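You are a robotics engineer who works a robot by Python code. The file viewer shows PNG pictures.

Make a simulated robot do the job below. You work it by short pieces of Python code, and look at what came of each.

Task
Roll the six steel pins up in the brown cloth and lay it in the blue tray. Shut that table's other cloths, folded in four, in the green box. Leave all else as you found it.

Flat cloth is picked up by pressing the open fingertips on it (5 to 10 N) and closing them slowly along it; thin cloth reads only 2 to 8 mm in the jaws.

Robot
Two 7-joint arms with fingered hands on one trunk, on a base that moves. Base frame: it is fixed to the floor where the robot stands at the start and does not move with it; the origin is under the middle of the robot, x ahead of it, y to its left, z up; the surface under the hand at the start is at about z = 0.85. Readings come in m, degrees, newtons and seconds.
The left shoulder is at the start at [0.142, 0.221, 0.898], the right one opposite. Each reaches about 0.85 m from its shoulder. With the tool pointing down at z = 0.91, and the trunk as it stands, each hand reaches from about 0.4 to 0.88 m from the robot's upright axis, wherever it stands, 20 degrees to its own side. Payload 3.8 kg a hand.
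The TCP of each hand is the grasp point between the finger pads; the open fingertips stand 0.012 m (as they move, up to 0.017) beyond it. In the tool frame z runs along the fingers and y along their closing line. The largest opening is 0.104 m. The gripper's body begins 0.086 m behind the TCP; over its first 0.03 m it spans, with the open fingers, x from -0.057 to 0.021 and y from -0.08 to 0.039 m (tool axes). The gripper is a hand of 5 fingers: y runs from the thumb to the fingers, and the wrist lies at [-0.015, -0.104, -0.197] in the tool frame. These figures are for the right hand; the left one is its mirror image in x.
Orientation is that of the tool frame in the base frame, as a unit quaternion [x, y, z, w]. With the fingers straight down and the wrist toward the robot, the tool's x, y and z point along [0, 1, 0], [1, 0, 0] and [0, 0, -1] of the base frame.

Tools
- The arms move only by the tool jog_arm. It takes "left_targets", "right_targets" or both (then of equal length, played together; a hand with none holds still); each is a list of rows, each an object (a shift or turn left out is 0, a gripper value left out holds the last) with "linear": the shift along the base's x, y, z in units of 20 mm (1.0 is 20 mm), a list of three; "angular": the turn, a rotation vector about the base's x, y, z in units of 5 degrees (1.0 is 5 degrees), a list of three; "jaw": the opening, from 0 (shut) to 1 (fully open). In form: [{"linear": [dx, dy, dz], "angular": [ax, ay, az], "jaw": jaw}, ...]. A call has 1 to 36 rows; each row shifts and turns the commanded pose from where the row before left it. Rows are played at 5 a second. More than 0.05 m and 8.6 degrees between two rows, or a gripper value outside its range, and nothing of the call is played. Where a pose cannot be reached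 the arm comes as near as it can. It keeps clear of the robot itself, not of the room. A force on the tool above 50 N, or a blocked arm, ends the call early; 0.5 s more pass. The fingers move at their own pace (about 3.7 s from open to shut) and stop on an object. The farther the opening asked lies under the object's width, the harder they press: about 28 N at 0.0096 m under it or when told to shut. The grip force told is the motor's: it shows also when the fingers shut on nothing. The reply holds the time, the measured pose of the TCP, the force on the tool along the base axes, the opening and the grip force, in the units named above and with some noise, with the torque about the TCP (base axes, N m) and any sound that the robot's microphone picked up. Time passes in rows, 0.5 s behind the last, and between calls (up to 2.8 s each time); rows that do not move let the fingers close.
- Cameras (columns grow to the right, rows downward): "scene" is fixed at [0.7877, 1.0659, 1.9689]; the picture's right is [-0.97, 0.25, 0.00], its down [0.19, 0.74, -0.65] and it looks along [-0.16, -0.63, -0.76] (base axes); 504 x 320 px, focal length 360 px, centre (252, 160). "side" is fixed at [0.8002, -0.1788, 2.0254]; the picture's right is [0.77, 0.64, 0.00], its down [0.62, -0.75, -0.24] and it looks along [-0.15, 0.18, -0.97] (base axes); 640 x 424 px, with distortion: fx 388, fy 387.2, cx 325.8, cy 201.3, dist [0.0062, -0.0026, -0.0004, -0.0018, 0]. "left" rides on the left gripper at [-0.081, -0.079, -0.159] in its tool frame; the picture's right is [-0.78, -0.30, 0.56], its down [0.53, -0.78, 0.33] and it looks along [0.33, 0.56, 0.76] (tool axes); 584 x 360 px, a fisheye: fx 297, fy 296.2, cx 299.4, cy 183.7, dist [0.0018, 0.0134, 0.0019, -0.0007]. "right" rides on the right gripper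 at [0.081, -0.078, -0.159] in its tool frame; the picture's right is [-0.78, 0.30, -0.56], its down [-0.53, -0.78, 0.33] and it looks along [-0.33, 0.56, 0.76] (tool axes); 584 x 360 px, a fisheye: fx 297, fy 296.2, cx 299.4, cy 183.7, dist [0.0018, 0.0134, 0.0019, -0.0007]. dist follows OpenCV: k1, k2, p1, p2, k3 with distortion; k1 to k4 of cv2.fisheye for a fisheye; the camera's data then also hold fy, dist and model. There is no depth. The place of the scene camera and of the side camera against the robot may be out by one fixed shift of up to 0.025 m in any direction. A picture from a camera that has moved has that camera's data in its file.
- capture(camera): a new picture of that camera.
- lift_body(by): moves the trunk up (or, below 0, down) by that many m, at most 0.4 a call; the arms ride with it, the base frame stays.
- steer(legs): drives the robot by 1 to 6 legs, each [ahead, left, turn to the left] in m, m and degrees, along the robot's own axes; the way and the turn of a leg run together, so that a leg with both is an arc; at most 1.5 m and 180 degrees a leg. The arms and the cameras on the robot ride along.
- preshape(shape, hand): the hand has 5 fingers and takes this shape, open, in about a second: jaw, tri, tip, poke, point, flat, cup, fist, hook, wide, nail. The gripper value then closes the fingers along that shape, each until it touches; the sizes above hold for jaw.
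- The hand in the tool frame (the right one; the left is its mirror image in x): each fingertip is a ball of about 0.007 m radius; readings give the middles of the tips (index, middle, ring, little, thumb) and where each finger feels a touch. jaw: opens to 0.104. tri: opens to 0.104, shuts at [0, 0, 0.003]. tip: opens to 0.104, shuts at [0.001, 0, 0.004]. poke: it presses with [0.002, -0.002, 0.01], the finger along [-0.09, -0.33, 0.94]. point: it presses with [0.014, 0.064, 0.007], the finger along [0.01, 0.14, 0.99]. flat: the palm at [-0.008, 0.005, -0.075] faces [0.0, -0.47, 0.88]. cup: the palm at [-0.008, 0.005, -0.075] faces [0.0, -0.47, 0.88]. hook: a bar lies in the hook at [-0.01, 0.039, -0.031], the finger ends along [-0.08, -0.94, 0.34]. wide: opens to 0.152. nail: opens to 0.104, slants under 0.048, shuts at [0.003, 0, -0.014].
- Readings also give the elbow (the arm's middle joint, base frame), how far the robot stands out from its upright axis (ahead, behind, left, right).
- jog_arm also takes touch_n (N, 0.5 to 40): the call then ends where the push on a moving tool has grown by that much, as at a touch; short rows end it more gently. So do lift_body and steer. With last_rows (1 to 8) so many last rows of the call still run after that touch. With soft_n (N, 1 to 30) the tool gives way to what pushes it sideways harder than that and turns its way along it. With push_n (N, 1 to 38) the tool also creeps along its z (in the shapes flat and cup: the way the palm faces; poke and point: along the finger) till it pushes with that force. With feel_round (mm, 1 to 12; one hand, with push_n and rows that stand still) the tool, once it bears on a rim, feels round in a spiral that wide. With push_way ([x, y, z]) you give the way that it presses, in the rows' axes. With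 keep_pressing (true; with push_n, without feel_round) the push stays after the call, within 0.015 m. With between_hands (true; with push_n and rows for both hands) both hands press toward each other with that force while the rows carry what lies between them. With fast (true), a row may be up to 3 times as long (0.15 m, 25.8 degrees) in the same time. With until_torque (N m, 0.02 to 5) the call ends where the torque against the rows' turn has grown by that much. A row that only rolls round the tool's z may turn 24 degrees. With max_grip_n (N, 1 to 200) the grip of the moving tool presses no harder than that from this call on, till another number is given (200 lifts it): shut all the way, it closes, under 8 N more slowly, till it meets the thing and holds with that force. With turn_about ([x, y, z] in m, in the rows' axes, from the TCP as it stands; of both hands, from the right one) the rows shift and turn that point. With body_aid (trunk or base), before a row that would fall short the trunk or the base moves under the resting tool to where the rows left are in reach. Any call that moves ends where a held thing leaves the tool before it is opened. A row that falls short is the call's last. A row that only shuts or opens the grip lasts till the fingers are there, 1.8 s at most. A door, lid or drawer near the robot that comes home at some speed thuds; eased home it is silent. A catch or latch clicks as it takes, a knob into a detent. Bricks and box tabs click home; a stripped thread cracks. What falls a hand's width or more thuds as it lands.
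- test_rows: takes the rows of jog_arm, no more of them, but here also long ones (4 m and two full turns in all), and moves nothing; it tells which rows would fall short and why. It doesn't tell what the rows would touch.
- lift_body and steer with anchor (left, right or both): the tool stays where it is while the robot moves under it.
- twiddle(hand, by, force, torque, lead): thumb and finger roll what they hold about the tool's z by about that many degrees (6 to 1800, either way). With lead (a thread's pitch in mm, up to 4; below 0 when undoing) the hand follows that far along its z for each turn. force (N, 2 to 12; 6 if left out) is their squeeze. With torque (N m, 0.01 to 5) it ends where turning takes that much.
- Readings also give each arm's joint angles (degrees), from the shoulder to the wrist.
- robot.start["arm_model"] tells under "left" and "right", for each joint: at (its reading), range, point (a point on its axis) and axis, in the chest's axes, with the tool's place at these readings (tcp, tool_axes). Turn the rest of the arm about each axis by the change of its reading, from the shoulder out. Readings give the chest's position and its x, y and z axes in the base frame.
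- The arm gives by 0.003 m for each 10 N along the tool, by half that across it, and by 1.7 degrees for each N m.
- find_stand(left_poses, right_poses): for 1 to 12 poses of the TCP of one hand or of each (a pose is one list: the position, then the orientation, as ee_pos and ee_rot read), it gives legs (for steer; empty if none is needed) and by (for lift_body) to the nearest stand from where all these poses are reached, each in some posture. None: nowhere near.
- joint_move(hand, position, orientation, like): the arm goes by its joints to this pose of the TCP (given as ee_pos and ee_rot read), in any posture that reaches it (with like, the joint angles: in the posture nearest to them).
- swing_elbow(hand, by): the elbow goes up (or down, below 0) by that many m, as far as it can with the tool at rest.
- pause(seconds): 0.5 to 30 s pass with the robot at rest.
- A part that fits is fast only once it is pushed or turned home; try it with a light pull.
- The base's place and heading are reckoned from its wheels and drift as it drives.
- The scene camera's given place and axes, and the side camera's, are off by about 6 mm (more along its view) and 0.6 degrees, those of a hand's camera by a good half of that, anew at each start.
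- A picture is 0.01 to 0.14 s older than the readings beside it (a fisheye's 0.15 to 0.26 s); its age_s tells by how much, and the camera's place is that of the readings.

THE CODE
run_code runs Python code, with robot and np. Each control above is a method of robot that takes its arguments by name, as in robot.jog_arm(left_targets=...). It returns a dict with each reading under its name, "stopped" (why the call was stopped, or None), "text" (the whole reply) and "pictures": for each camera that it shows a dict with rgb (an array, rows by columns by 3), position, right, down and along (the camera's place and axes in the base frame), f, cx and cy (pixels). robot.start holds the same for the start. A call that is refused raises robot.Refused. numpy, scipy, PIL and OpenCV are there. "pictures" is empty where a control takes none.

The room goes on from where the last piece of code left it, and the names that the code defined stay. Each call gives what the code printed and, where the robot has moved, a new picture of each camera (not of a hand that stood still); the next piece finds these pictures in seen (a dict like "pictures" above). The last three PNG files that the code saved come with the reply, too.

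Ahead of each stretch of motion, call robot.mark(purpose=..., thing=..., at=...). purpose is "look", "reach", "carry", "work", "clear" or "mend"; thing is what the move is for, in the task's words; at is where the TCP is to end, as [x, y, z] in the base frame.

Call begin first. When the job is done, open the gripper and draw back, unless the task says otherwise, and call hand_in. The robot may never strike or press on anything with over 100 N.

Request:
begin()

```text
The code runs in /workdir/runs/start0.
time: 0.0
left_ee_pos: [0.3374, 0.4097, 0.9853]
left_ee_rot: [0.709, 0.705, 0.0, -0.004]
left_force: [0.0, 0.0, 0.0]
left_ft_torque: [0.0, 0.0, 0.0]
left_width: 0.1036
left_grasp_force: 0.1
left_shape: jaw
left_fingertips: [[-0.0063, 0.058, 0.0028], [0.0105, 0.0595, 0.0034], [0.0279, 0.0597, 0.0], [0.0426, 0.0569, -0.0194], [-0.0004, -0.0592, 0.0017]]
left_joint angles: [-47.7, 74.5, 140.7, 120.1, 110.8, -111.4, 20.7]
left_elbow: [0.0781, 0.508, 0.906]
right_ee_pos: [0.5941, 0.0312, 1.0019]
right_ee_rot: [0.707, 0.708, 0.001, 0.001]
right_force: [0.0, 0.0, 0.0]
right_ft_torque: [0.0, 0.0, 0.0]
right_width: 0.1036
right_grasp_force: 0.0
right_shape: jaw
right_fingertips: [[0.006, 0.0578, 0.0038], [-0.0114, 0.0589, 0.0044], [-0.0279, 0.0592, 0.0005], [-0.0441, 0.057, -0.0192], [-0.0004, -0.0586, 0.0018]]
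right_joint angles: [152.7, 14.2, -81.7, 78.8, -93.8, 97.1, -115.8]
right_elbow: [0.3779, -0.264, 1.0672]
trunk travel left (down, up): [-0.021, 0.435]
robot x, y, heading: [-0.0017, 0.001, -0.1]
stands out: [0.67, 0.32, 0.58, 0.33]
chest position: [0.1069, 0.0001, 0.9167]
chest axes: [[0.8823, -0.0001, -0.4707], [0.0, 1.0, -0.0001], [0.4707, 0.0001, 0.8823]]
at 0 s; pictures: scene, right, left, side
```

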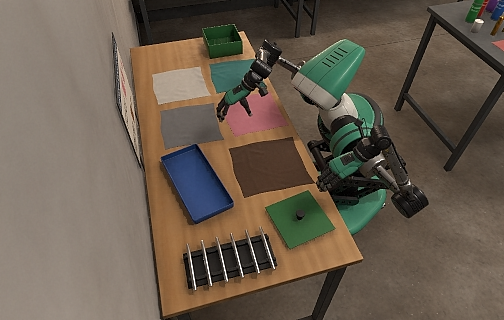

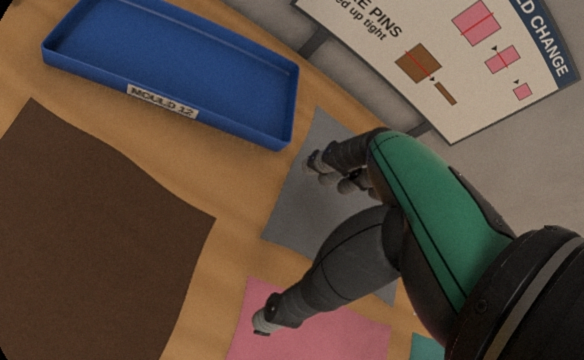

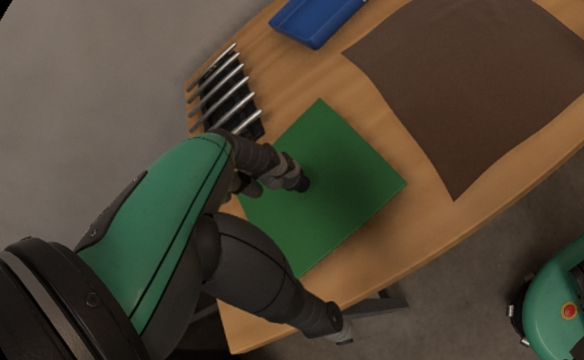

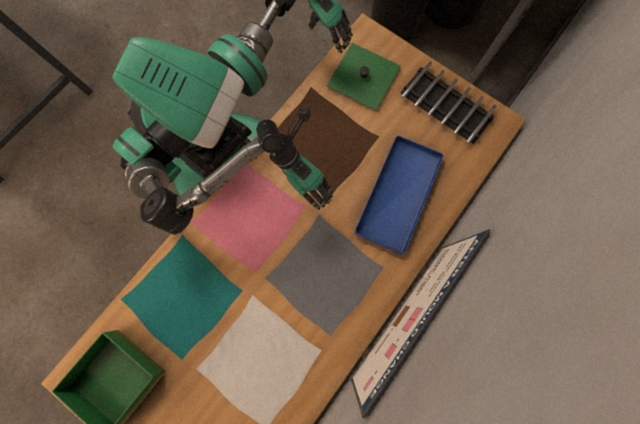

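```python
from PIL import Image
import cv2, json
st=robot.start
print(st.keys())
for k,v in st['pictures'].items():
    print(k,{a:(b if a!='rgb' else b.shape) for a,b in v.items()})
print(st['arm_model'])
def save(img,name,s=2,box=None):
    im=Image.fromarray(img)
    if box: im=im.crop(box)
    im=im.resize((int(im.width*s),int(im.height*s)),Image.LANCZOS)
    im.save(name)
P=st['pictures']
save(P['side']['rgb'],'side.png',2.5)
save(P['scene']['rgb'],'scene.png',3)
save(P['right']['rgb'],'right.png',2.5)
```

```text
dict_keys(['stopped', 'text', 'time', 'left_ee_pos', 'left_ee_rot', 'left_force', 'left_ft_torque', 'left_width', 'left_grasp_force', 'left_shape', 'left_fingertips', 'left_joint angles', 'left_elbow', 'right_ee_pos', 'right_ee_rot', 'right_force', 'right_ft_torque', 'right_width', 'right_grasp_force', 'right_shape', 'right_fingertips', 'right_joint angles', 'right_elbow', 'trunk travel left (down, up)', 'robot x, y, heading', 'stands out', 'chest position', 'chest axes', 'pictures', 'arm_model'])
scene {'position': array([0.7877, 1.0659, 1.9689]), 'right': array([-0.9689,  0.2475,  0.    ]), 'down': array([ 0.1881,  0.7363, -0.65  ]), 'along': array([-0.1609, -0.6297, -0.76  ]), 'f': 360.5, 'cx': 252.0, 'cy': 160.0, 'age_s': 0.044, 'rgb': (320, 504, 3)}
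right {'position': array([0.5157, 0.1117, 1.1602]), 'right': array([ 0.2979, -0.7759,  0.556 ]), 'down': array([-0.7746, -0.5369, -0.3341]), 'along': array([ 0.5578, -0.3312, -0.761 ]), 'f': 297.0, 'cx': 299.4, 'cy': 183.7, 'fy': 296.2, 'dist': array([ 0.0018,  0.0134,  0.0019, -0.0007]), 'model': 'fisheye', 'age_s': 0.183, 'rgb': (360, 584, 3)}
left {'position': array([0.2593, 0.3281, 1.1446]), 'right': array([-0.3028, -0.7716, -0.5594]), 'down': array([-0.7762,  0.5403, -0.3251]), 'along': array([ 0.5531,  0.3358, -0.7625]), 'f': 297.0, 'cx': 299.4, 'cy': 183.7, 'fy': 296.2, 'dist': array([ 0.0018,  0.0134,  0.0019, -0.0007]), 'model': 'fisheye', 'age_s': 0.232, 'rgb': (360, 584, 3)}
side {'position': array([ 0.8002, -0.1788,  2.0254]), 'right': array([0.7719, 0.6358, 0.    ]), 'down': array([ 0.6179, -0.7502, -0.2352]), 'along': array([-0.1495,  0.1816, -0.9719]), 'f': 388.0, 'cx': 325.8, 'cy': 201.3, 'fy': 387.2, 'dist': array([ 0.0062, -0.0026, -0.0004, -0.0018,  0.    ]), 'model': 'radial', 'age_s': 0.099, 'rgb': (424, 640, 3)}
{'left': {'at': [-47.66, 74.51, 140.65, 120.08, 110.76, -111.44, 20.74], 'range': [[-66.0, 170.0], [-23.0, 147.0], [-147.0, 147.0], [2.0, 144.0], [-164.0, 164.0], [-115.0, 115.0], [-172.0, 172.0]], 'point': [[0.0396, 0.152, 0.0001], [0.0396, 0.221, 0.0001], [0.0223, 0.3054, -0.0156], [-0.0201, 0.5074, -0.0233], [-0.0222, 0.4993, 0.0854], [-0.0135, 0.4242, 0.2953], [0.0362, 0.4242, 0.2718]], 'axis': [[0.0001, -1.0, -0.0001], [0.6738, 0.0001, -0.7389], [0.1974, -0.9637, 0.1798], [0.9779, 0.2066, 0.0337], [-0.0387, 0.3366, -0.9409], [-0.1543, -0.9323, -0.3272], [-0.9048, 0.0003, 0.4258]], 'slides': [False, False, False, False, False, False, False], 'tcp': [0.1708, 0.4094, 0.1694], 'tool_axes': [[0.0038, 1.0, 0.0073], [0.8846, -0.0067, 0.4663],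 [0.4664, 0.0047, -0.8846]]}, 'right': {'at': [152.73, 14.17, -81.66, 78.77, -93.82, 97.07, -115.85], 'range': [[-66.0, 170.0], [-23.0, 147.0], [-147.0, 147.0], [2.0, 144.0], [-164.0, 164.0], [-115.0, 115.0], [-172.0, 172.0]], 'point': [[0.0396, -0.1522, 0.0001], [0.0396, -0.2212, 0.0001], [0.0785, -0.2427, 0.0756], [0.1687, -0.2643, 0.2601], [0.1889, -0.1832, 0.3301], [0.2043, 0.016, 0.4292], [0.2542, 0.0161, 0.4062]], 'axis': [[0.0001, -1.0, -0.0001], [0.889, 0.0001, -0.4579], [0.444, -0.2449, 0.8619], [-0.8959, -0.1407, 0.4215], [0.0688, 0.8932, 0.4443], [-0.3783, 0.4354, -0.8169], [0.9077, 0.0011, -0.4197]], 'slides': [False, False, False, False, False, False, False], 'tcp': [0.3895, 0.0312, 0.3047], 'tool_axes': [[-0.0013, 1.0, -0.0001], [0.8814, 0.0012, 0.4723], [0.4723, 0.0005, -0.8814]]}}
at 0 s; pictures: side.png, scene.png, right.png
```

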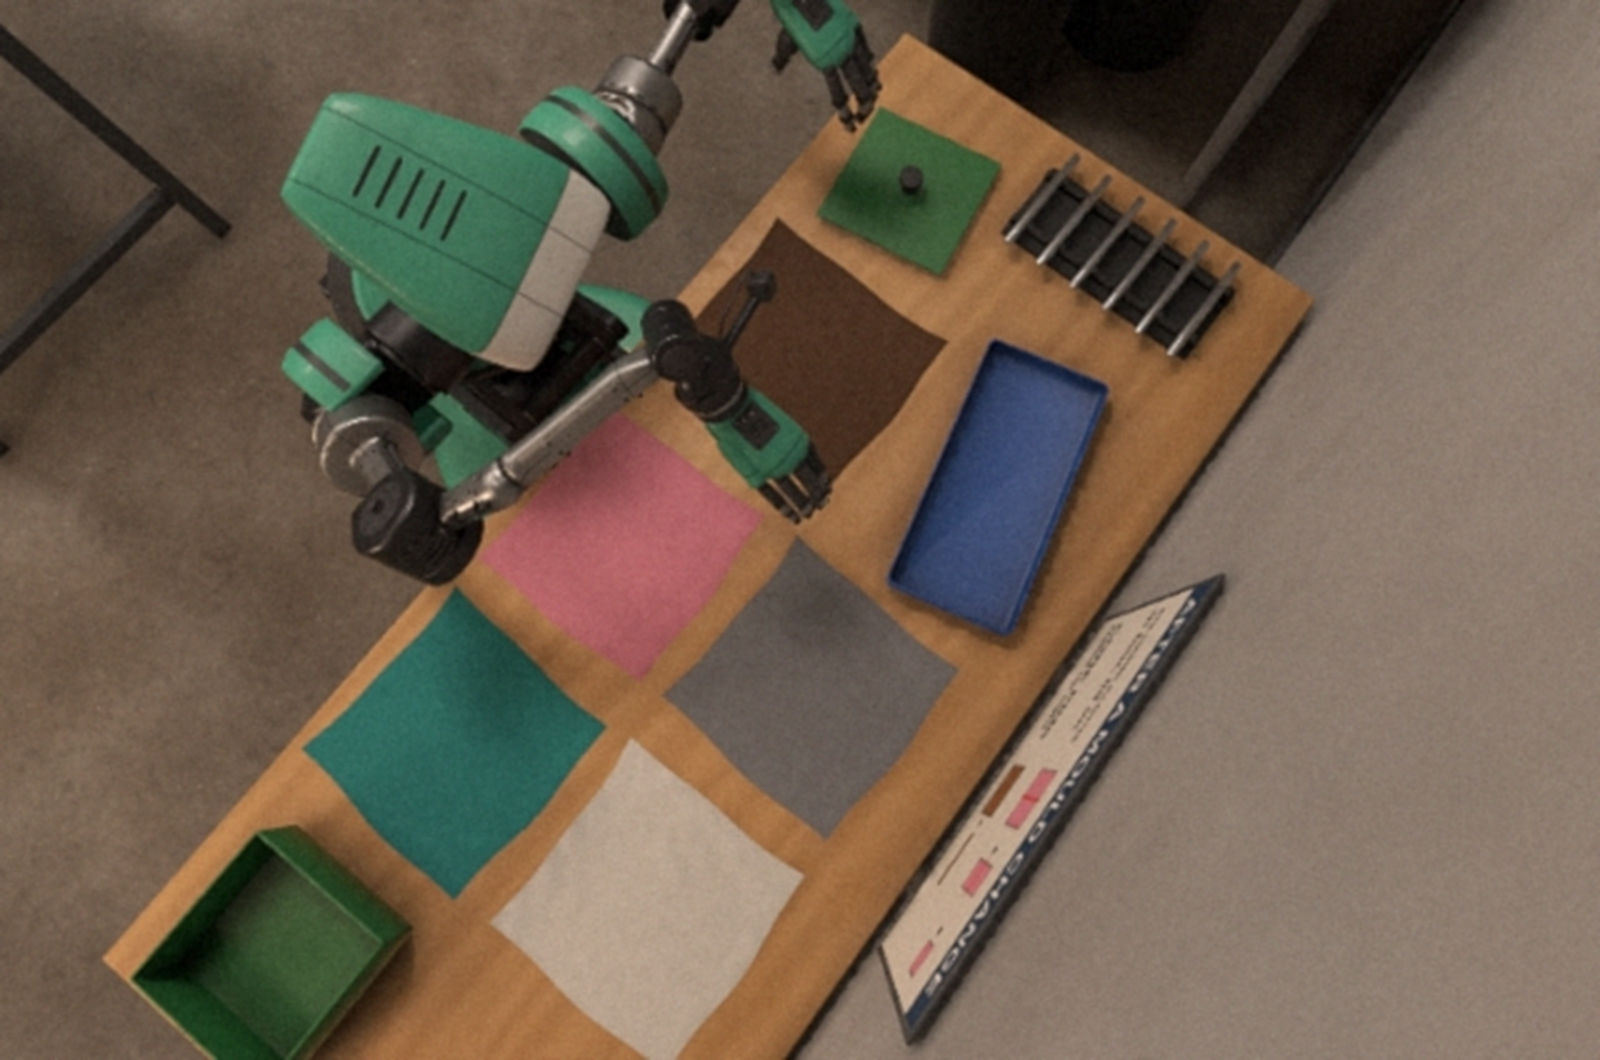

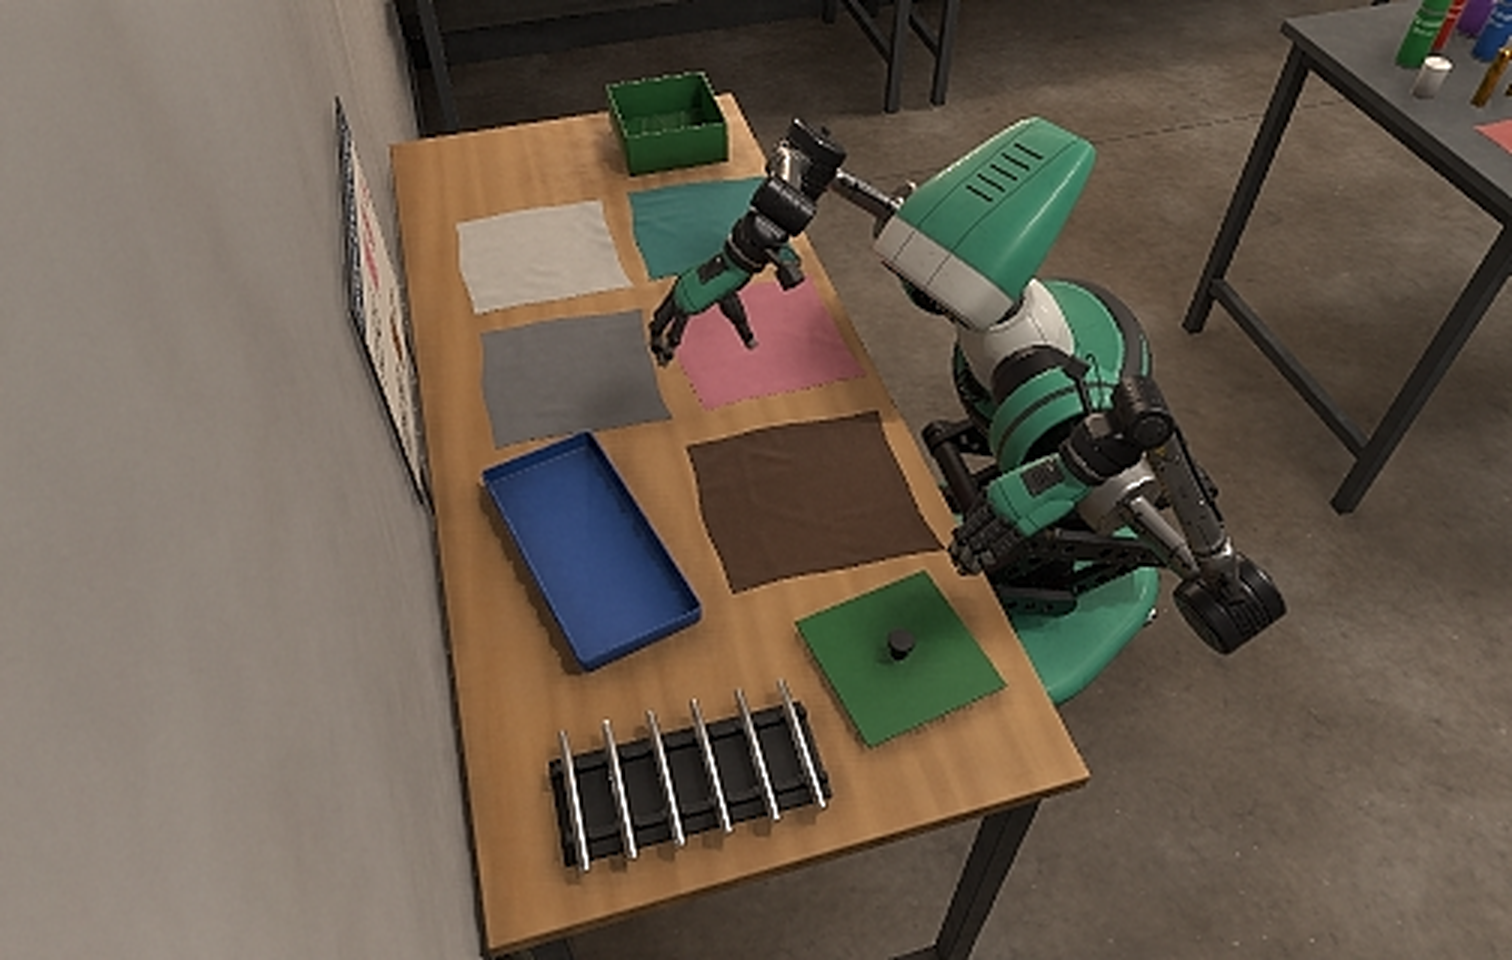

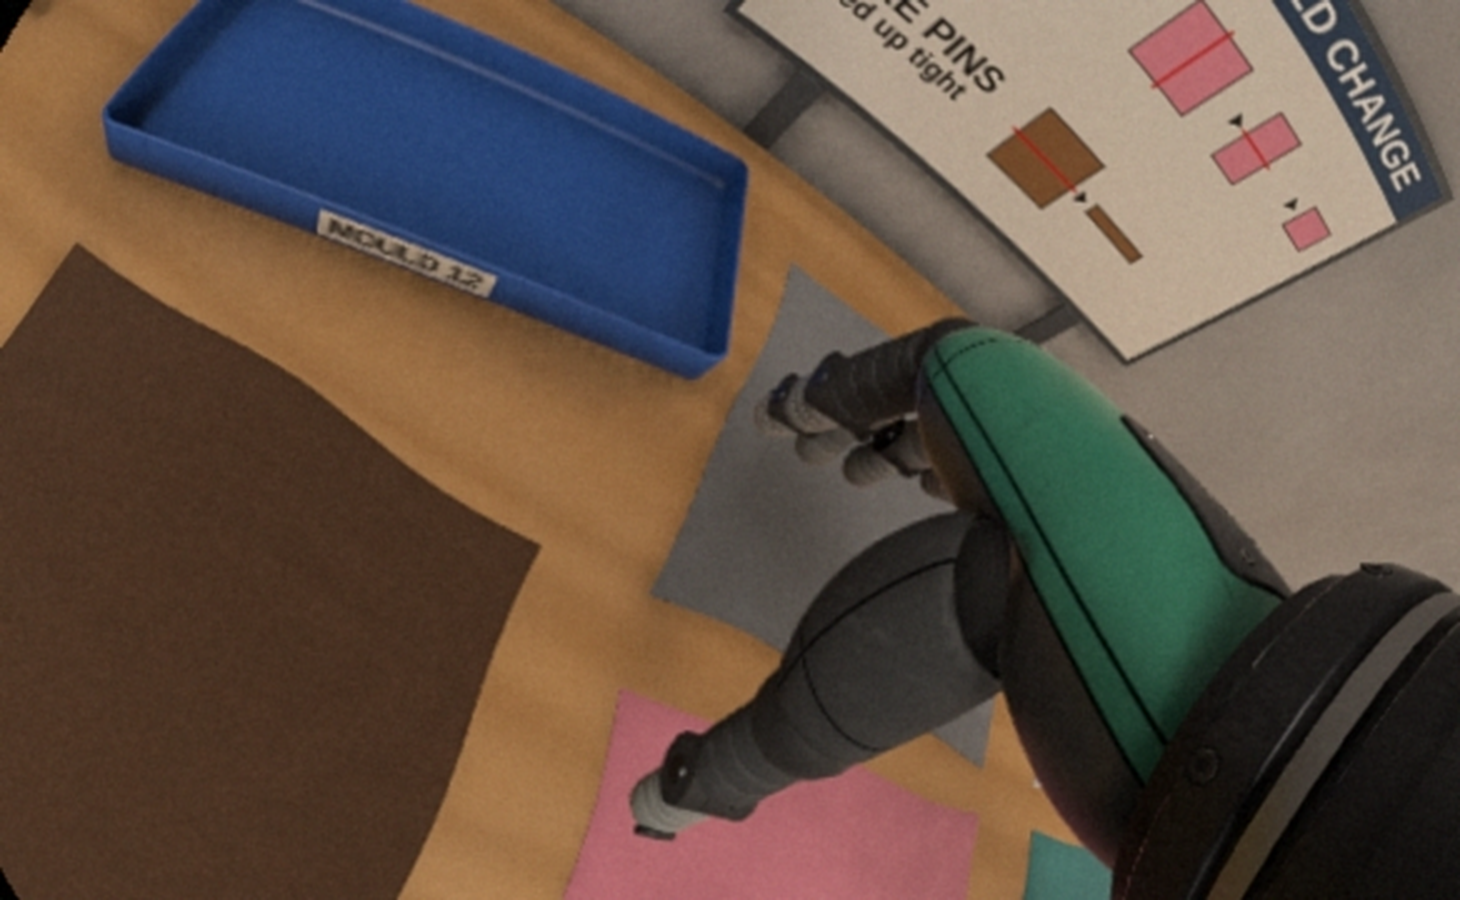

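```python
from scipy.spatial.transform import Rotation as Rot
def camR(c): return np.array([c['right'],c['down'],c['along']])
def proj(c,p):
    p=np.asarray(p,float); sh=p.shape[:-1]; p=p.reshape(-1,3)
    q=(p-c['position'])@camR(c).T
    fy=c.get('fy',c['f']); m=c.get('model')
    if m=='fisheye':
        r=np.hypot(q[:,0],q[:,1]); th=np.arctan2(r,q[:,2]); k=c['dist']
        thd=th*(1+k[0]*th**2+k[1]*th**4+k[2]*th**6+k[3]*th**8)
        x=q[:,0]/np.maximum(r,1e-9)*thd; y=q[:,1]/np.maximum(r,1e-9)*thd
    else:
        x=q[:,0]/q[:,2]; y=q[:,1]/q[:,2]
        if m=='radial':
            k1,k2,p1,p2,k3=c['dist']; r2=x*x+y*y; a=1+k1*r2+k2*r2**2+k3*r2**3
            x,y=x*a+2*p1*x*y+p2*(r2+2*x*x), y*a+p1*(r2+2*y*y)+2*p2*x*y
    return np.stack([c['f']*x+c['cx'],fy*y+c['cy']],-1).reshape(sh+(2,))
def ray(c,uv):
    uv=np.array(uv,float).reshape(1,1,2); fy=c.get('fy',c['f']); m=c.get('model')
    K=np.array([[c['f'],0,c['cx']],[0,fy,c['cy']],[0,0,1]])
    if m=='fisheye':
        x=(uv[0,0,0]-c['cx'])/c['f']; y=(uv[0,0,1]-c['cy'])/fy; thd=np.hypot(x,y); th=thd; k=c['dist']
        for _ in range(20): th=thd/(1+k[0]*th**2+k[1]*th**4+k[2]*th**6+k[3]*th**8)
        d=np.array([x/max(thd,1e-9)*np.sin(th),y/max(thd,1e-9)*np.sin(th),np.cos(th)])
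    else:
        n=cv2.undistortPoints(uv,K,np.array(c['dist']) if m=='radial' else None)[0,0]; d=np.array([n[0],n[1],1])
    d=d@camR(c); return d/np.linalg.norm(d)
def onz(c,uv,z=0.85):
    d=ray(c,uv); t=(z-c['position'][2])/d[2]; return c['position']+t*d
def tri(obs):
    A=np.zeros((3,3)); b=np.zeros(3)
    for c,uv in obs:
        d=ray(c,uv); M=np.eye(3)-np.outer(d,d); A+=M; b+=M@c['position']
    p=np.linalg.solve(A,b)
    return p,[np.round(proj(c,p)-uv,1) for c,uv in obs]
def ortho(c,x0,x1,y0,y1,z=0.85,res=0.001,grid=0.05,name=None,marks=None):
    # up = +x, left = +y
    xs=np.arange(x1,x0,-res); ys=np.arange(y1,y0,-res)
    X,Y=np.meshgrid(xs,ys,indexing='ij')
    pts=np.stack([X,Y,np.full_like(X,z)],-1)
    uv=proj(c,pts).astype(np.float32)
    im=cv2.remap(c['rgb'],uv[...,0],uv[...,1],cv2.INTER_CUBIC)
    im=np.ascontiguousarray(im)
    if grid:
        ov=im.copy()
        for x in np.arange(np.ceil(x0/grid)*grid,x1,grid):
            r=int(round((x1-x)/res)); cv2.line(ov,(0,r),(im.shape[1],r),(255,255,255),1); cv2.putText(im,'%.2f'%x,(2,r-2),0,0.45,(255,255,0),1);cv2.putText(ov,'%.2f'%x,(2,r-2),0,0.45,(255,255,0),1)
        for y in np.arange(np.ceil(y0/grid)*grid,y1,grid):
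            q=int(round((y1-y)/res)); cv2.line(ov,(q,0),(q,im.shape[0]),(255,255,255),1); cv2.putText(im,'%.2f'%y,(q+2,12),0,0.4,(255,255,0),1);cv2.putText(ov,'%.2f'%y,(q+2,12),0,0.4,(255,255,0),1)
        im=cv2.addWeighted(im,0.75,ov,0.25,0)
    if marks is not None:
        for m in marks:
            cv2.drawMarker(im,(int(round((y1-m[1])/res)),int(round((x1-m[0])/res))),(255,0,0),cv2.MARKER_CROSS,12,1)
    if name: Image.fromarray(im).save(name)
    return im
ortho(P['side'],0.2,1.1,-1.1,0.8,res=0.0012,grid=0.1,name='o_side.png');
ortho(P['scene'],0.2,1.1,-1.1,0.8,res=0.0012,grid=0.1,name='o_scene.png');
# sign
src=np.float32([[1222,574],[910,1043],[879,950],[1107,617]])/2.5
dst=np.float32([[0,0],[1000,0],[1000,600],[0,600]])
H=cv2.getPerspectiveTransform(src,dst)
Image.fromarray(cv2.warpPerspective(P['side']['rgb'],H,(1000,600),flags=cv2.INTER_CUBIC)).save('sign.png')
```

```text
at 0 s; pictures: o_side.png, o_scene.png, sign.png
```

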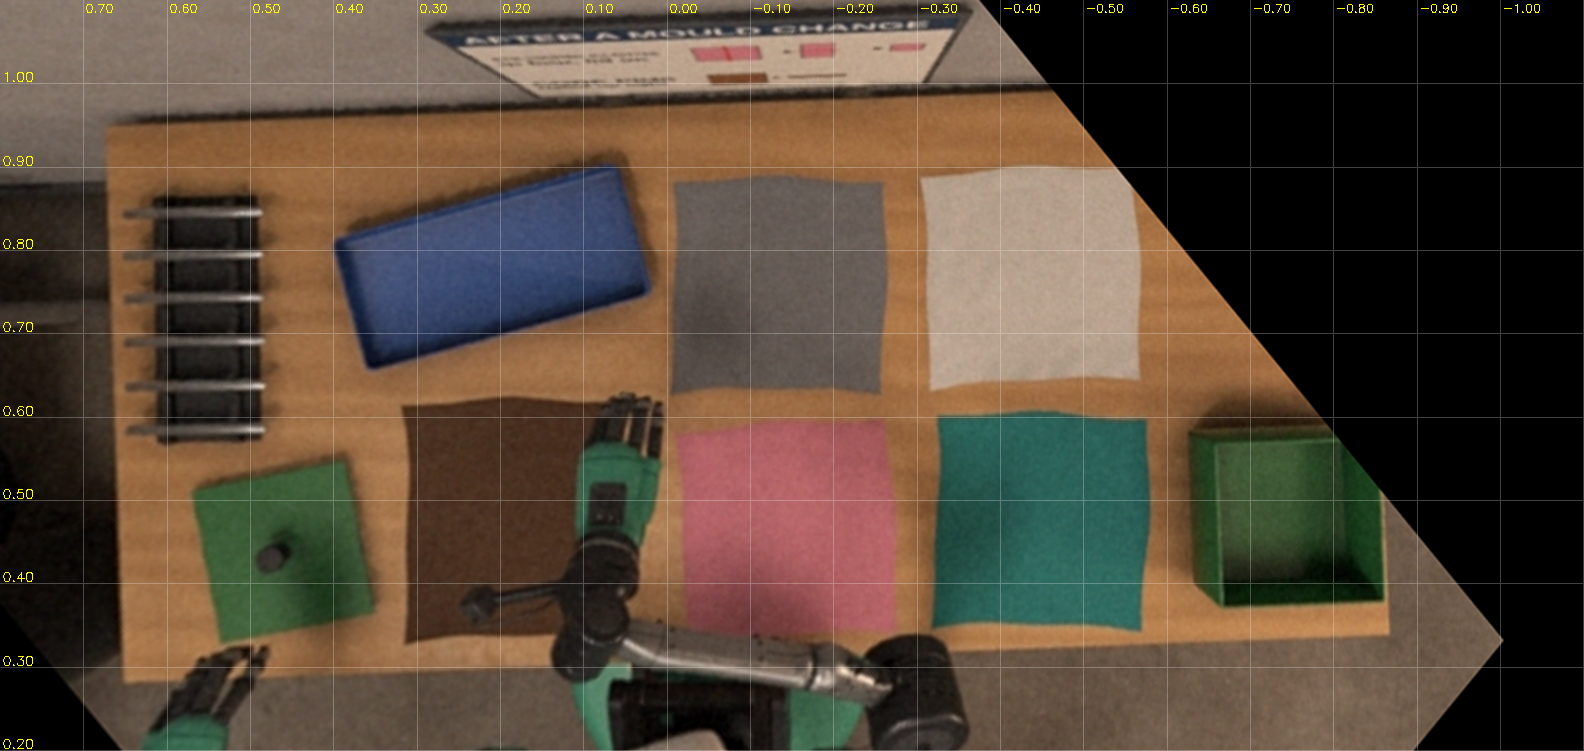

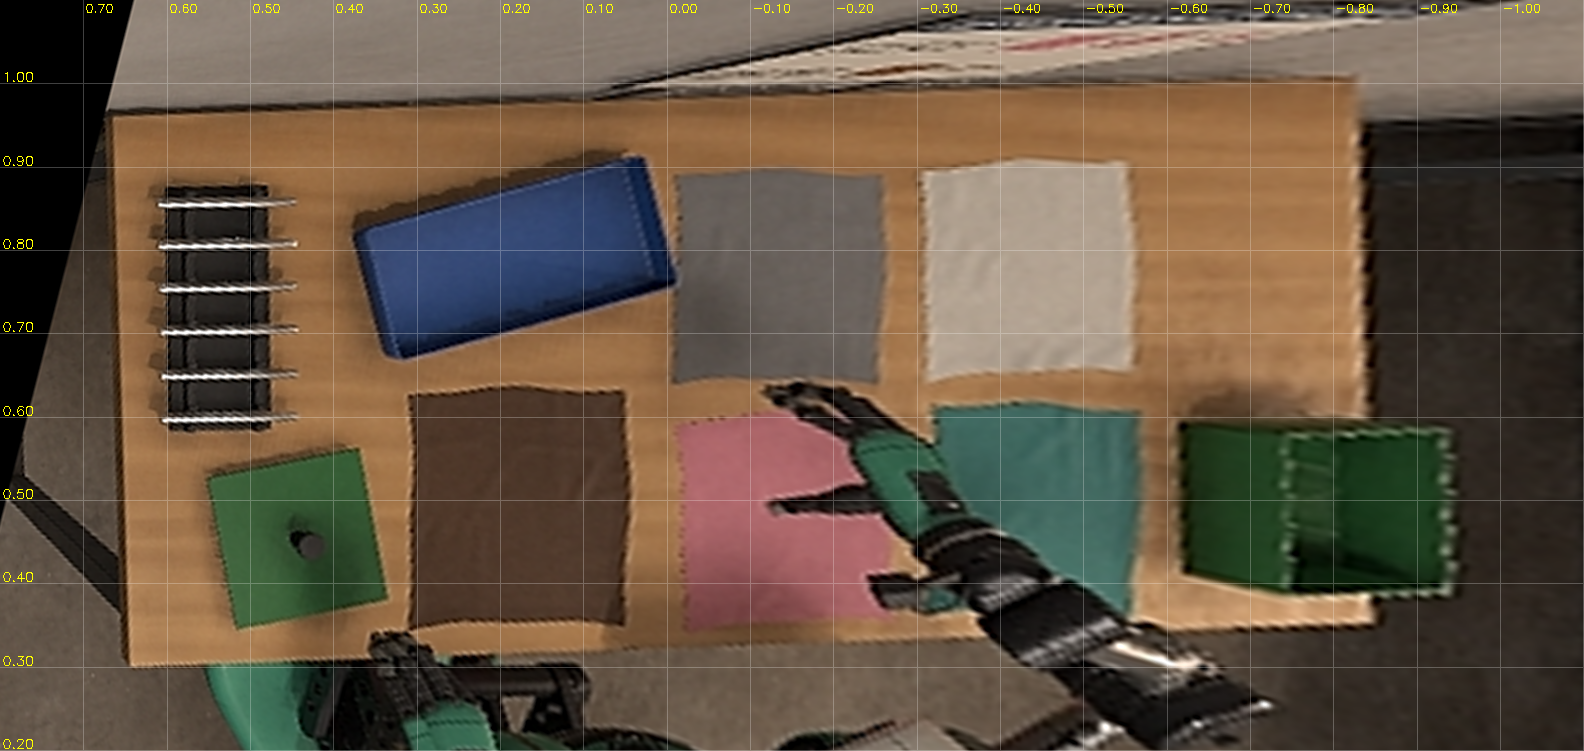

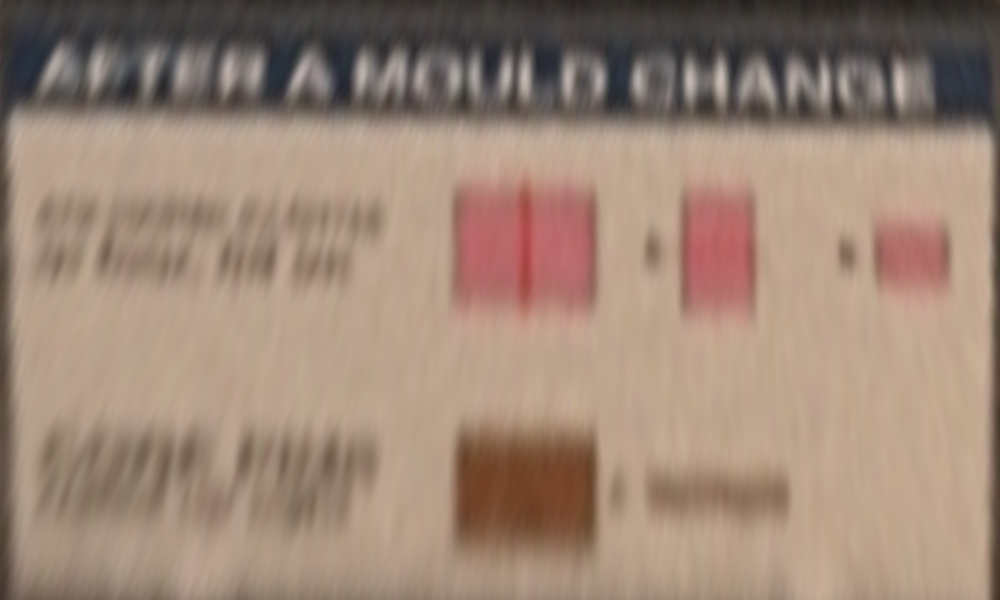

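```python
def cap(name,n=6):
    acc=None
    for i in range(n):
        r=robot.capture(camera=name); c=dict(r['pictures'][name])
        acc=c['rgb'].astype(float) if acc is None else acc+c['rgb']
    c['rgb']=(acc/n).round().astype(np.uint8); c['t']=r.get('time')
    return c
r=robot.capture(camera='left'); print(r['text'][:600])
C0={k:cap(k,6) for k in ['left','right','side','scene']}
print({k:v['t'] for k,v in C0.items()})
def gam(img,g=0.7): return (255*(img/255.)**g).astype(np.uint8)
save(gam(C0['left']['rgb']),'left.png',4,(150,0,500,290))
save(gam(C0['scene']['rgb']),'scene.png',7,(160,180,350,305))
save(gam(C0['side']['rgb']),'side.png',7,(310,20,520,160))
```

```text
taken
{'left': None, 'right': None, 'side': None, 'scene': None}
at 0 s; pictures: left.png, scene.png, side.png
```

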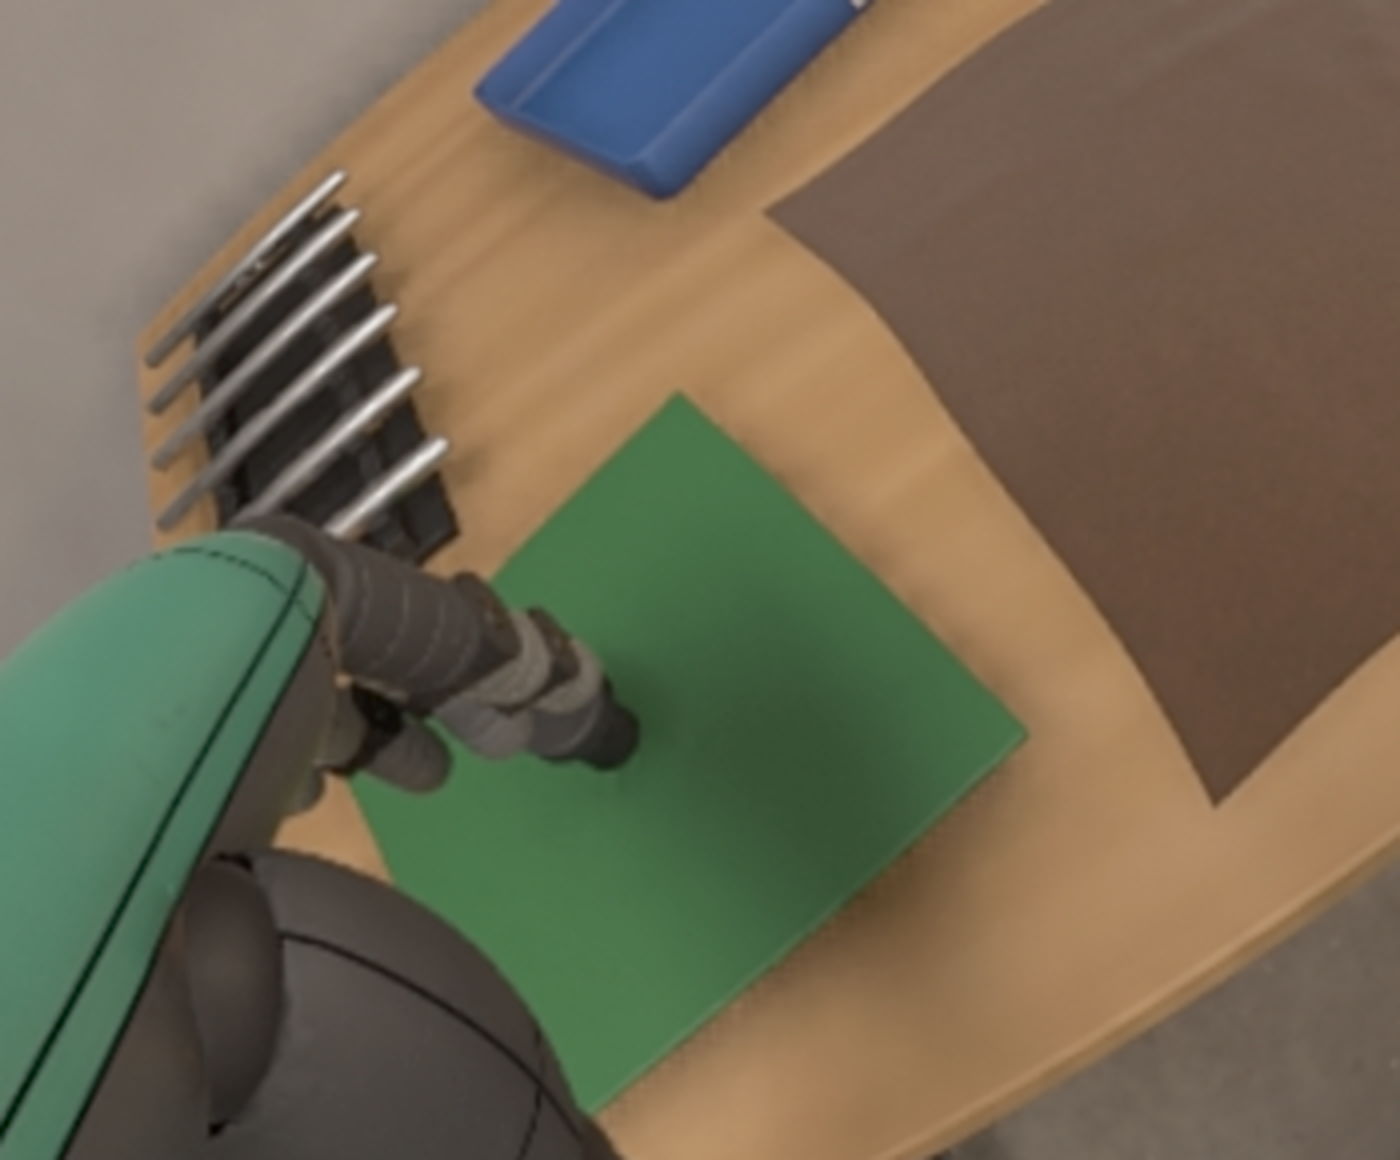

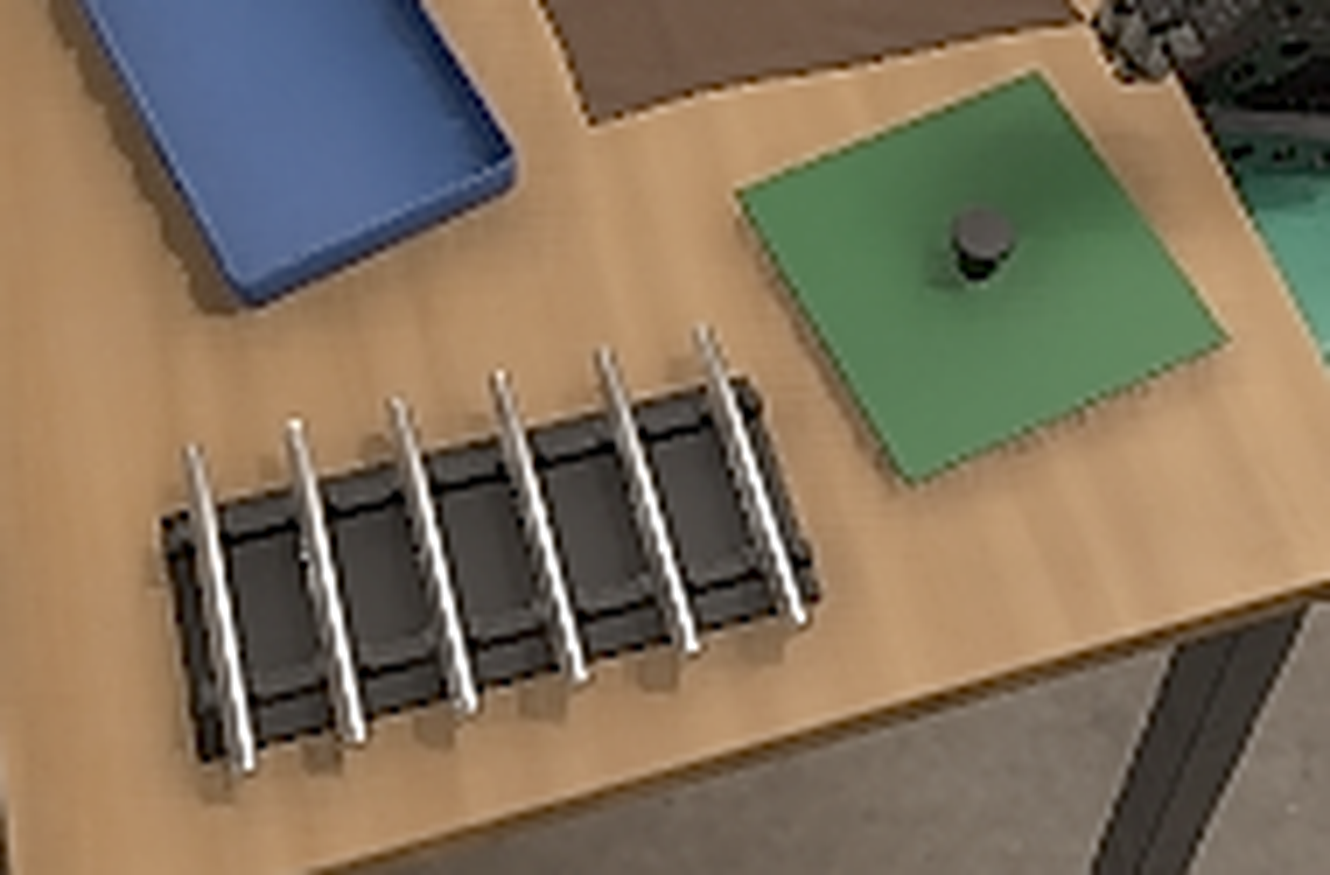

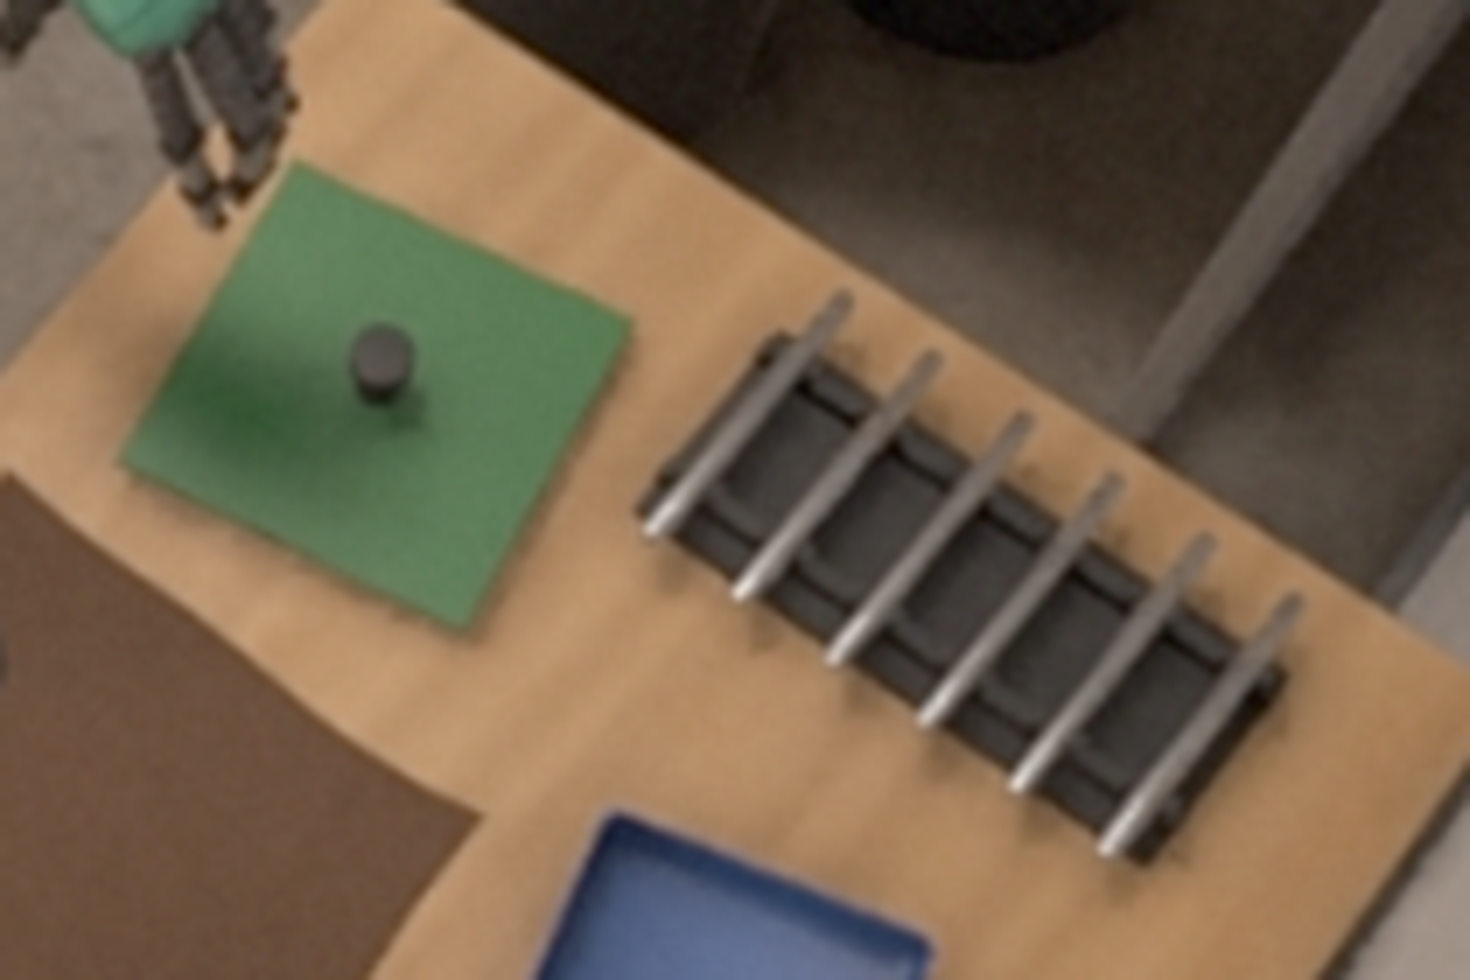

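```python
from scipy.optimize import least_squares
obs={}
def add(cam,org,s,d):
    for k,(U,V) in d.items(): obs.setdefault(k,[]).append((cam,np.array([org[0]+U/s-0.5,org[1]+V/s-0.5])))
add('left',(150,0),4,dict(bFL=(765,211),bNL=(1216,806),lFR=(679,392),lNR=(1027,735),p1R=(440,445),p2R=(414,375),p3R=(391,312),p4R=(371,260),p5R=(355,215),p6R=(341,177),p3L=(164,525),p4L=(158,464),p5L=(155,407),p6L=(151,360)))
add('scene',(160,180),7,dict(bFL=(592,126),bNL=(1087,22),lFR=(735,192),lNR=(1036,70),lNL=(1229,341),lFL=(912,486),p1R=(703,329),p2R=(603,352),p3R=(500,375),p4R=(397,402),p5R=(294,426),p6R=(192,450),p1L=(799,619),p2L=(691,648),p3L=(579,678),p4L=(469,708),p5L=(357,738),p6L=(246,767),knob=(983,234)))
add('side',(310,20),7,dict(bFL=(486,818),bNL=(8,471),lFR=(467,632),lNR=(119,461),lNL=(297,159),lFL=(634,322),p1R=(652,530),p2R=(742,593),p3R=(835,659),p4R=(927,722),p5R=(1018,786),p6R=(1108,850),p1L=(845,294),p2L=(935,355),p3L=(1025,416),p4L=(1116,477),p5L=(1207,538),p6L=(1296,598),knob=(382,355)))
add('right',(0,0),2.5,dict(bFL=(77,243),bFR=(541,545),gNL=(651,595),gFL=(793,263),gNR=(983,768),kFL=(620,688),kFR=(979,817),tFL=(1032,830)))
add('side',(0,0),2.5,dict(gNL=(797,538),gFL=(960,668),gFR=(828,840),gNR=(663,694),kFL=(762,520),kFR=(640,680),kNR=(482,562),tFL=(606,726),tFR=(457,900),tNR=(303,748),tNL=(456,588),wNL=(632,738),wFL=(804,877),wNR=(491,921),TNL=(906,33),TFL=(1313,299),TNR=(103,958)))
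add('scene',(0,0),3,dict(bFR=(688,446),bNR=(877,410),gNL=(671,419),gFL=(496,446),gFR=(481,334),gNR=(641,309),kFL=(706,409),kNL=(864,374),tFL=(650,281),tFR=(629,192),wNL=(632,286),wFL=(475,312),wFR=(456,221),wNR=(600,200),TNL=(1089,776),TFL=(490,951),TNR=(732,93),TFR=(391,146)))
def adj(c,d):
    c=dict(c); R=Rot.from_rotvec(d[3:6]).as_matrix()
    c['position']=c['position']+d[:3]
    for k in ['right','down','along']: c[k]=R@c[k]
    return c
cams=['left','right','side','scene']; keys=list(obs)
flat=[k for k in keys if k[0] in 'bgktwT' and k!='knob']
def unpack(v):
    cs={n:adj(C0[n],v[6*i:6*i+6]) for i,n in enumerate(cams)}
    zt=v[24]; pts={k:v[25+3*i:28+3*i] for i,k in enumerate(keys)}
    return cs,zt,pts
def res(v):
    cs,zt,pts=unpack(v); r=[]
    for k in keys:
        for n,uv in obs[k]: r+=list((proj(cs[n],pts[k])-uv)/0.5)
        if k in flat: r.append((pts[k][2]-zt-(0 if k[0]=='T' else 0.001))/0.001)
    for i,n in enumerate(cams):
        sp,sr=(0.004,np.radians(0.4)) if i<2 else (0.015,np.radians(0.6))
        r+=list(v[6*i:6*i+3]/sp)+list(v[6*i+3:6*i+6]/sr)
    r.append((zt-0.85)/0.005)
    return np.array(r)
v0=np.r_[np.zeros(24),0.85,np.concatenate([onz(C0[obs[k][0][0]],obs[k][0][1]) for k in keys])]
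s=least_squares(res,v0,loss='soft_l1'); cs,zt,pts=unpack(s.x)
np.set_printoptions(precision=4,suppress=True,linewidth=160)
print(zt,np.sqrt(np.mean(s.fun**2)))
for i,n in enumerate(cams): print(n,s.x[6*i:6*i+3],np.degrees(s.x[6*i+3:6*i+6]))
for k in keys: print(k,pts[k],[ (n,np.round(proj(cs[n],pts[k])-uv,1)) for n,uv in obs[k]])
ADJ={n:s.x[6*i:6*i+6].copy() for i,n in enumerate(cams)}
```

```text
0.8511091065447434 0.5521280725973305
left [-0.0003  0.0021  0.0003] [ 0.3315 -0.1111  0.159 ]
right [-0.0001 -0.0031  0.0001] [ 0.2615  0.1247 -0.275 ]
side [ 0.003   0.0013 -0.0127] [ 0.2332 -0.5094  0.0265]
scene [ 0.0025  0.0075 -0.0053] [-0.1736  0.2598  0.3369]
bFL [0.6298 0.3171 0.8532] [('left', array([0.2, 0.6])), ('scene', array([-0.4, -0. ])), ('side', array([-0.2,  0.1])), ('right', array([ 0.1, -0.1]))]
bNL [0.3474 0.3136 0.8519] [('left', array([-0., -0.])), ('scene', array([-0.2, -0.1])), ('side', array([-0.1, -0.3]))]
lFR [0.5677 0.3814 0.8622] [('left', array([-0.,  0.])), ('scene', array([-0.2, -0. ])), ('side', array([-0.1, -0.1]))]
lNR [0.3882 0.3453 0.8613] [('left', array([-0.1, -0. ])), ('scene', array([0.2, 0.1])), ('side', array([-0.3,  0.1]))]
p1R [0.6065 0.4669 0.8815] [('left', array([-0., -0.])), ('scene', array([ 0.2, -0. ])), ('side', array([0.1, 0.1]))]
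p2R [0.6567 0.4682 0.8806] [('left', array([-0. , -0.2])), ('scene', array([0.3, 0.3])), ('side', array([-0.1,  0.1]))]
p3R [0.7084 0.4691 0.8804] [('left', array([ 0. , -0.2])), ('scene', array([0.1, 0.5])), ('side', array([-0.2, -0.1]))]
p4R [0.759  0.4707 0.8802] [('left', array([-0. , -0.2])), ('scene', array([0.1, 0.3])), ('side', array([-0.1,  0. ]))]
p5R [0.8087 0.4715 0.88  ] [('left', array([-0. , -0.2])), ('scene', array([0.1, 0.3])), ('side', array([-0.1,  0. ]))]
p6R [0.8575 0.4724 0.8798] [('left', array([ 0. , -0.3])), ('scene', array([0.1, 0.4])), ('side', array([-0.1, -0. ]))]
p3L [0.7053 0.6242 0.883 ] [('left', array([0., 0.])), ('scene', array([ 0.1, -0.1])), ('side', array([0.1, 0. ]))]
p4L [0.7554 0.6258 0.8827] [('left', array([0.1, 0. ])), ('scene', array([-0. , -0.1])), ('side', array([ 0.1, -0.1]))]
p5L [0.8058 0.6263 0.8827] [('left', array([-0.1,  0.4])), ('scene', array([-0.2, -0.3])), ('side', array([0. , 0.2]))]
p6L [0.8543 0.6275 0.8829] [('left', array([-0.1,  0.3])), ('scene', array([-0.1, -0.3])), ('side', array([0.1, 0.1]))]
lNL [0.3526 0.5254 0.8629] [('scene', array([-0.,  0.])), ('side', array([-0., -0.]))]
lFL [0.5294 0.5612 0.8602] [('scene', array([-0.2,  0.1])), ('side', array([-0.2, -0.2]))]
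p1L [0.6033 0.6217 0.8834] [('scene', array([ 0.1, -0. ])), ('side', array([0., 0.]))]
p2L [0.6541 0.623  0.883 ] [('scene', array([-0.,  0.])), ('side', array([-0., -0.]))]
knob [0.4585 0.453  0.8904] [('scene', array([ 0.2, -0.1])), ('side', array([0.1, 0.1]))]
bFR [0.6362 0.0554 0.8521] [('right', array([-0.1,  0.1])), ('scene', array([-0.9, -0.3]))]
gNL [ 0.6432 -0.0023  0.8514] [('right', array([ 0.1, -0.2])), ('side', array([-0. , -0.4])), ('scene', array([ 0.5, -0.5]))]
gFL [ 0.8933 -0.0026  0.8526] [('right', array([-0.1, -0. ])), ('side', array([-0.3,  0.3])), ('scene', array([-0. ,  0.6]))]
gNR [ 0.6434 -0.2479  0.8524] [('right', array([-0.3, -0.1])), ('side', array([-0. ,  0.3])), ('scene', array([ 0.5, -0.3]))]
kFL [ 0.5953 -0.0056  0.8519] [('right', array([0.2, 0.2])), ('side', array([ 1.3, -2.2])), ('scene', array([-0.4,  0.4]))]
kFR [ 0.6119 -0.2531  0.8527] [('right', array([-0.3,  0. ])), ('side', array([-0.1,  0.4]))]
tFL [ 0.618  -0.3146  0.8515] [('right', array([0.3, 0.1])), ('side', array([ 1. , -0.1])), ('scene', array([ 0.3, -0.3]))]
gFR [ 0.8954 -0.2499  0.8519] [('side', array([-0. , -0.2])), ('scene', array([-0.2, -0.3]))]
kNR [ 0.3705 -0.2682  0.8521] [('side', array([ 0., -0.]))]
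tFR [ 0.6158 -0.5615  0.8522] [('side', array([-0.2, -0.1])), ('scene', array([-0.7,  0.3]))]
tNR [ 0.3648 -0.5552  0.8521] [('side', array([ 0., -0.]))]
tNL [ 0.3687 -0.3107  0.8521] [('side', array([ 0., -0.]))]
wNL [ 0.6489 -0.3073  0.852 ] [('side', array([0.1, 0.1])), ('scene', array([ 0.2, -0.2]))]
wFL [ 0.8998 -0.2983  0.8523] [('side', array([-0.1,  0.1])), ('scene', array([-0. ,  0.4]))]
wNR [ 0.6615 -0.5532  0.8521] [('side', array([0.2, 0.1])), ('scene', array([ 0.6, -0.2]))]
TNL [0.3026 0.6463 0.8512] [('side', array([0.1, 0.2])), ('scene', array([ 0.2, -0.1]))]
TFL [0.9591 0.6731 0.8506] [('side', array([ 0.2, -0.4])), ('scene', array([-0.1, -0.4]))]
TNR [ 0.3603 -0.8478  0.8511] [('side', array([-0.1, -0.1])), ('scene', array([-0.2,  0. ]))]
bNR [0.3546 0.0535 0.8521] [('scene', array([0., 0.]))]
kNL [ 0.35   -0.0224  0.8521] [('scene', array([0., 0.]))]
wFR [ 0.9129 -0.5495  0.8521] [('scene', array([0., 0.]))]
TFR [ 1.0146 -0.8137  0.8511] [('scene', array([0., 0.]))]
at 0 s; pictures: none, as the robot has not moved
```

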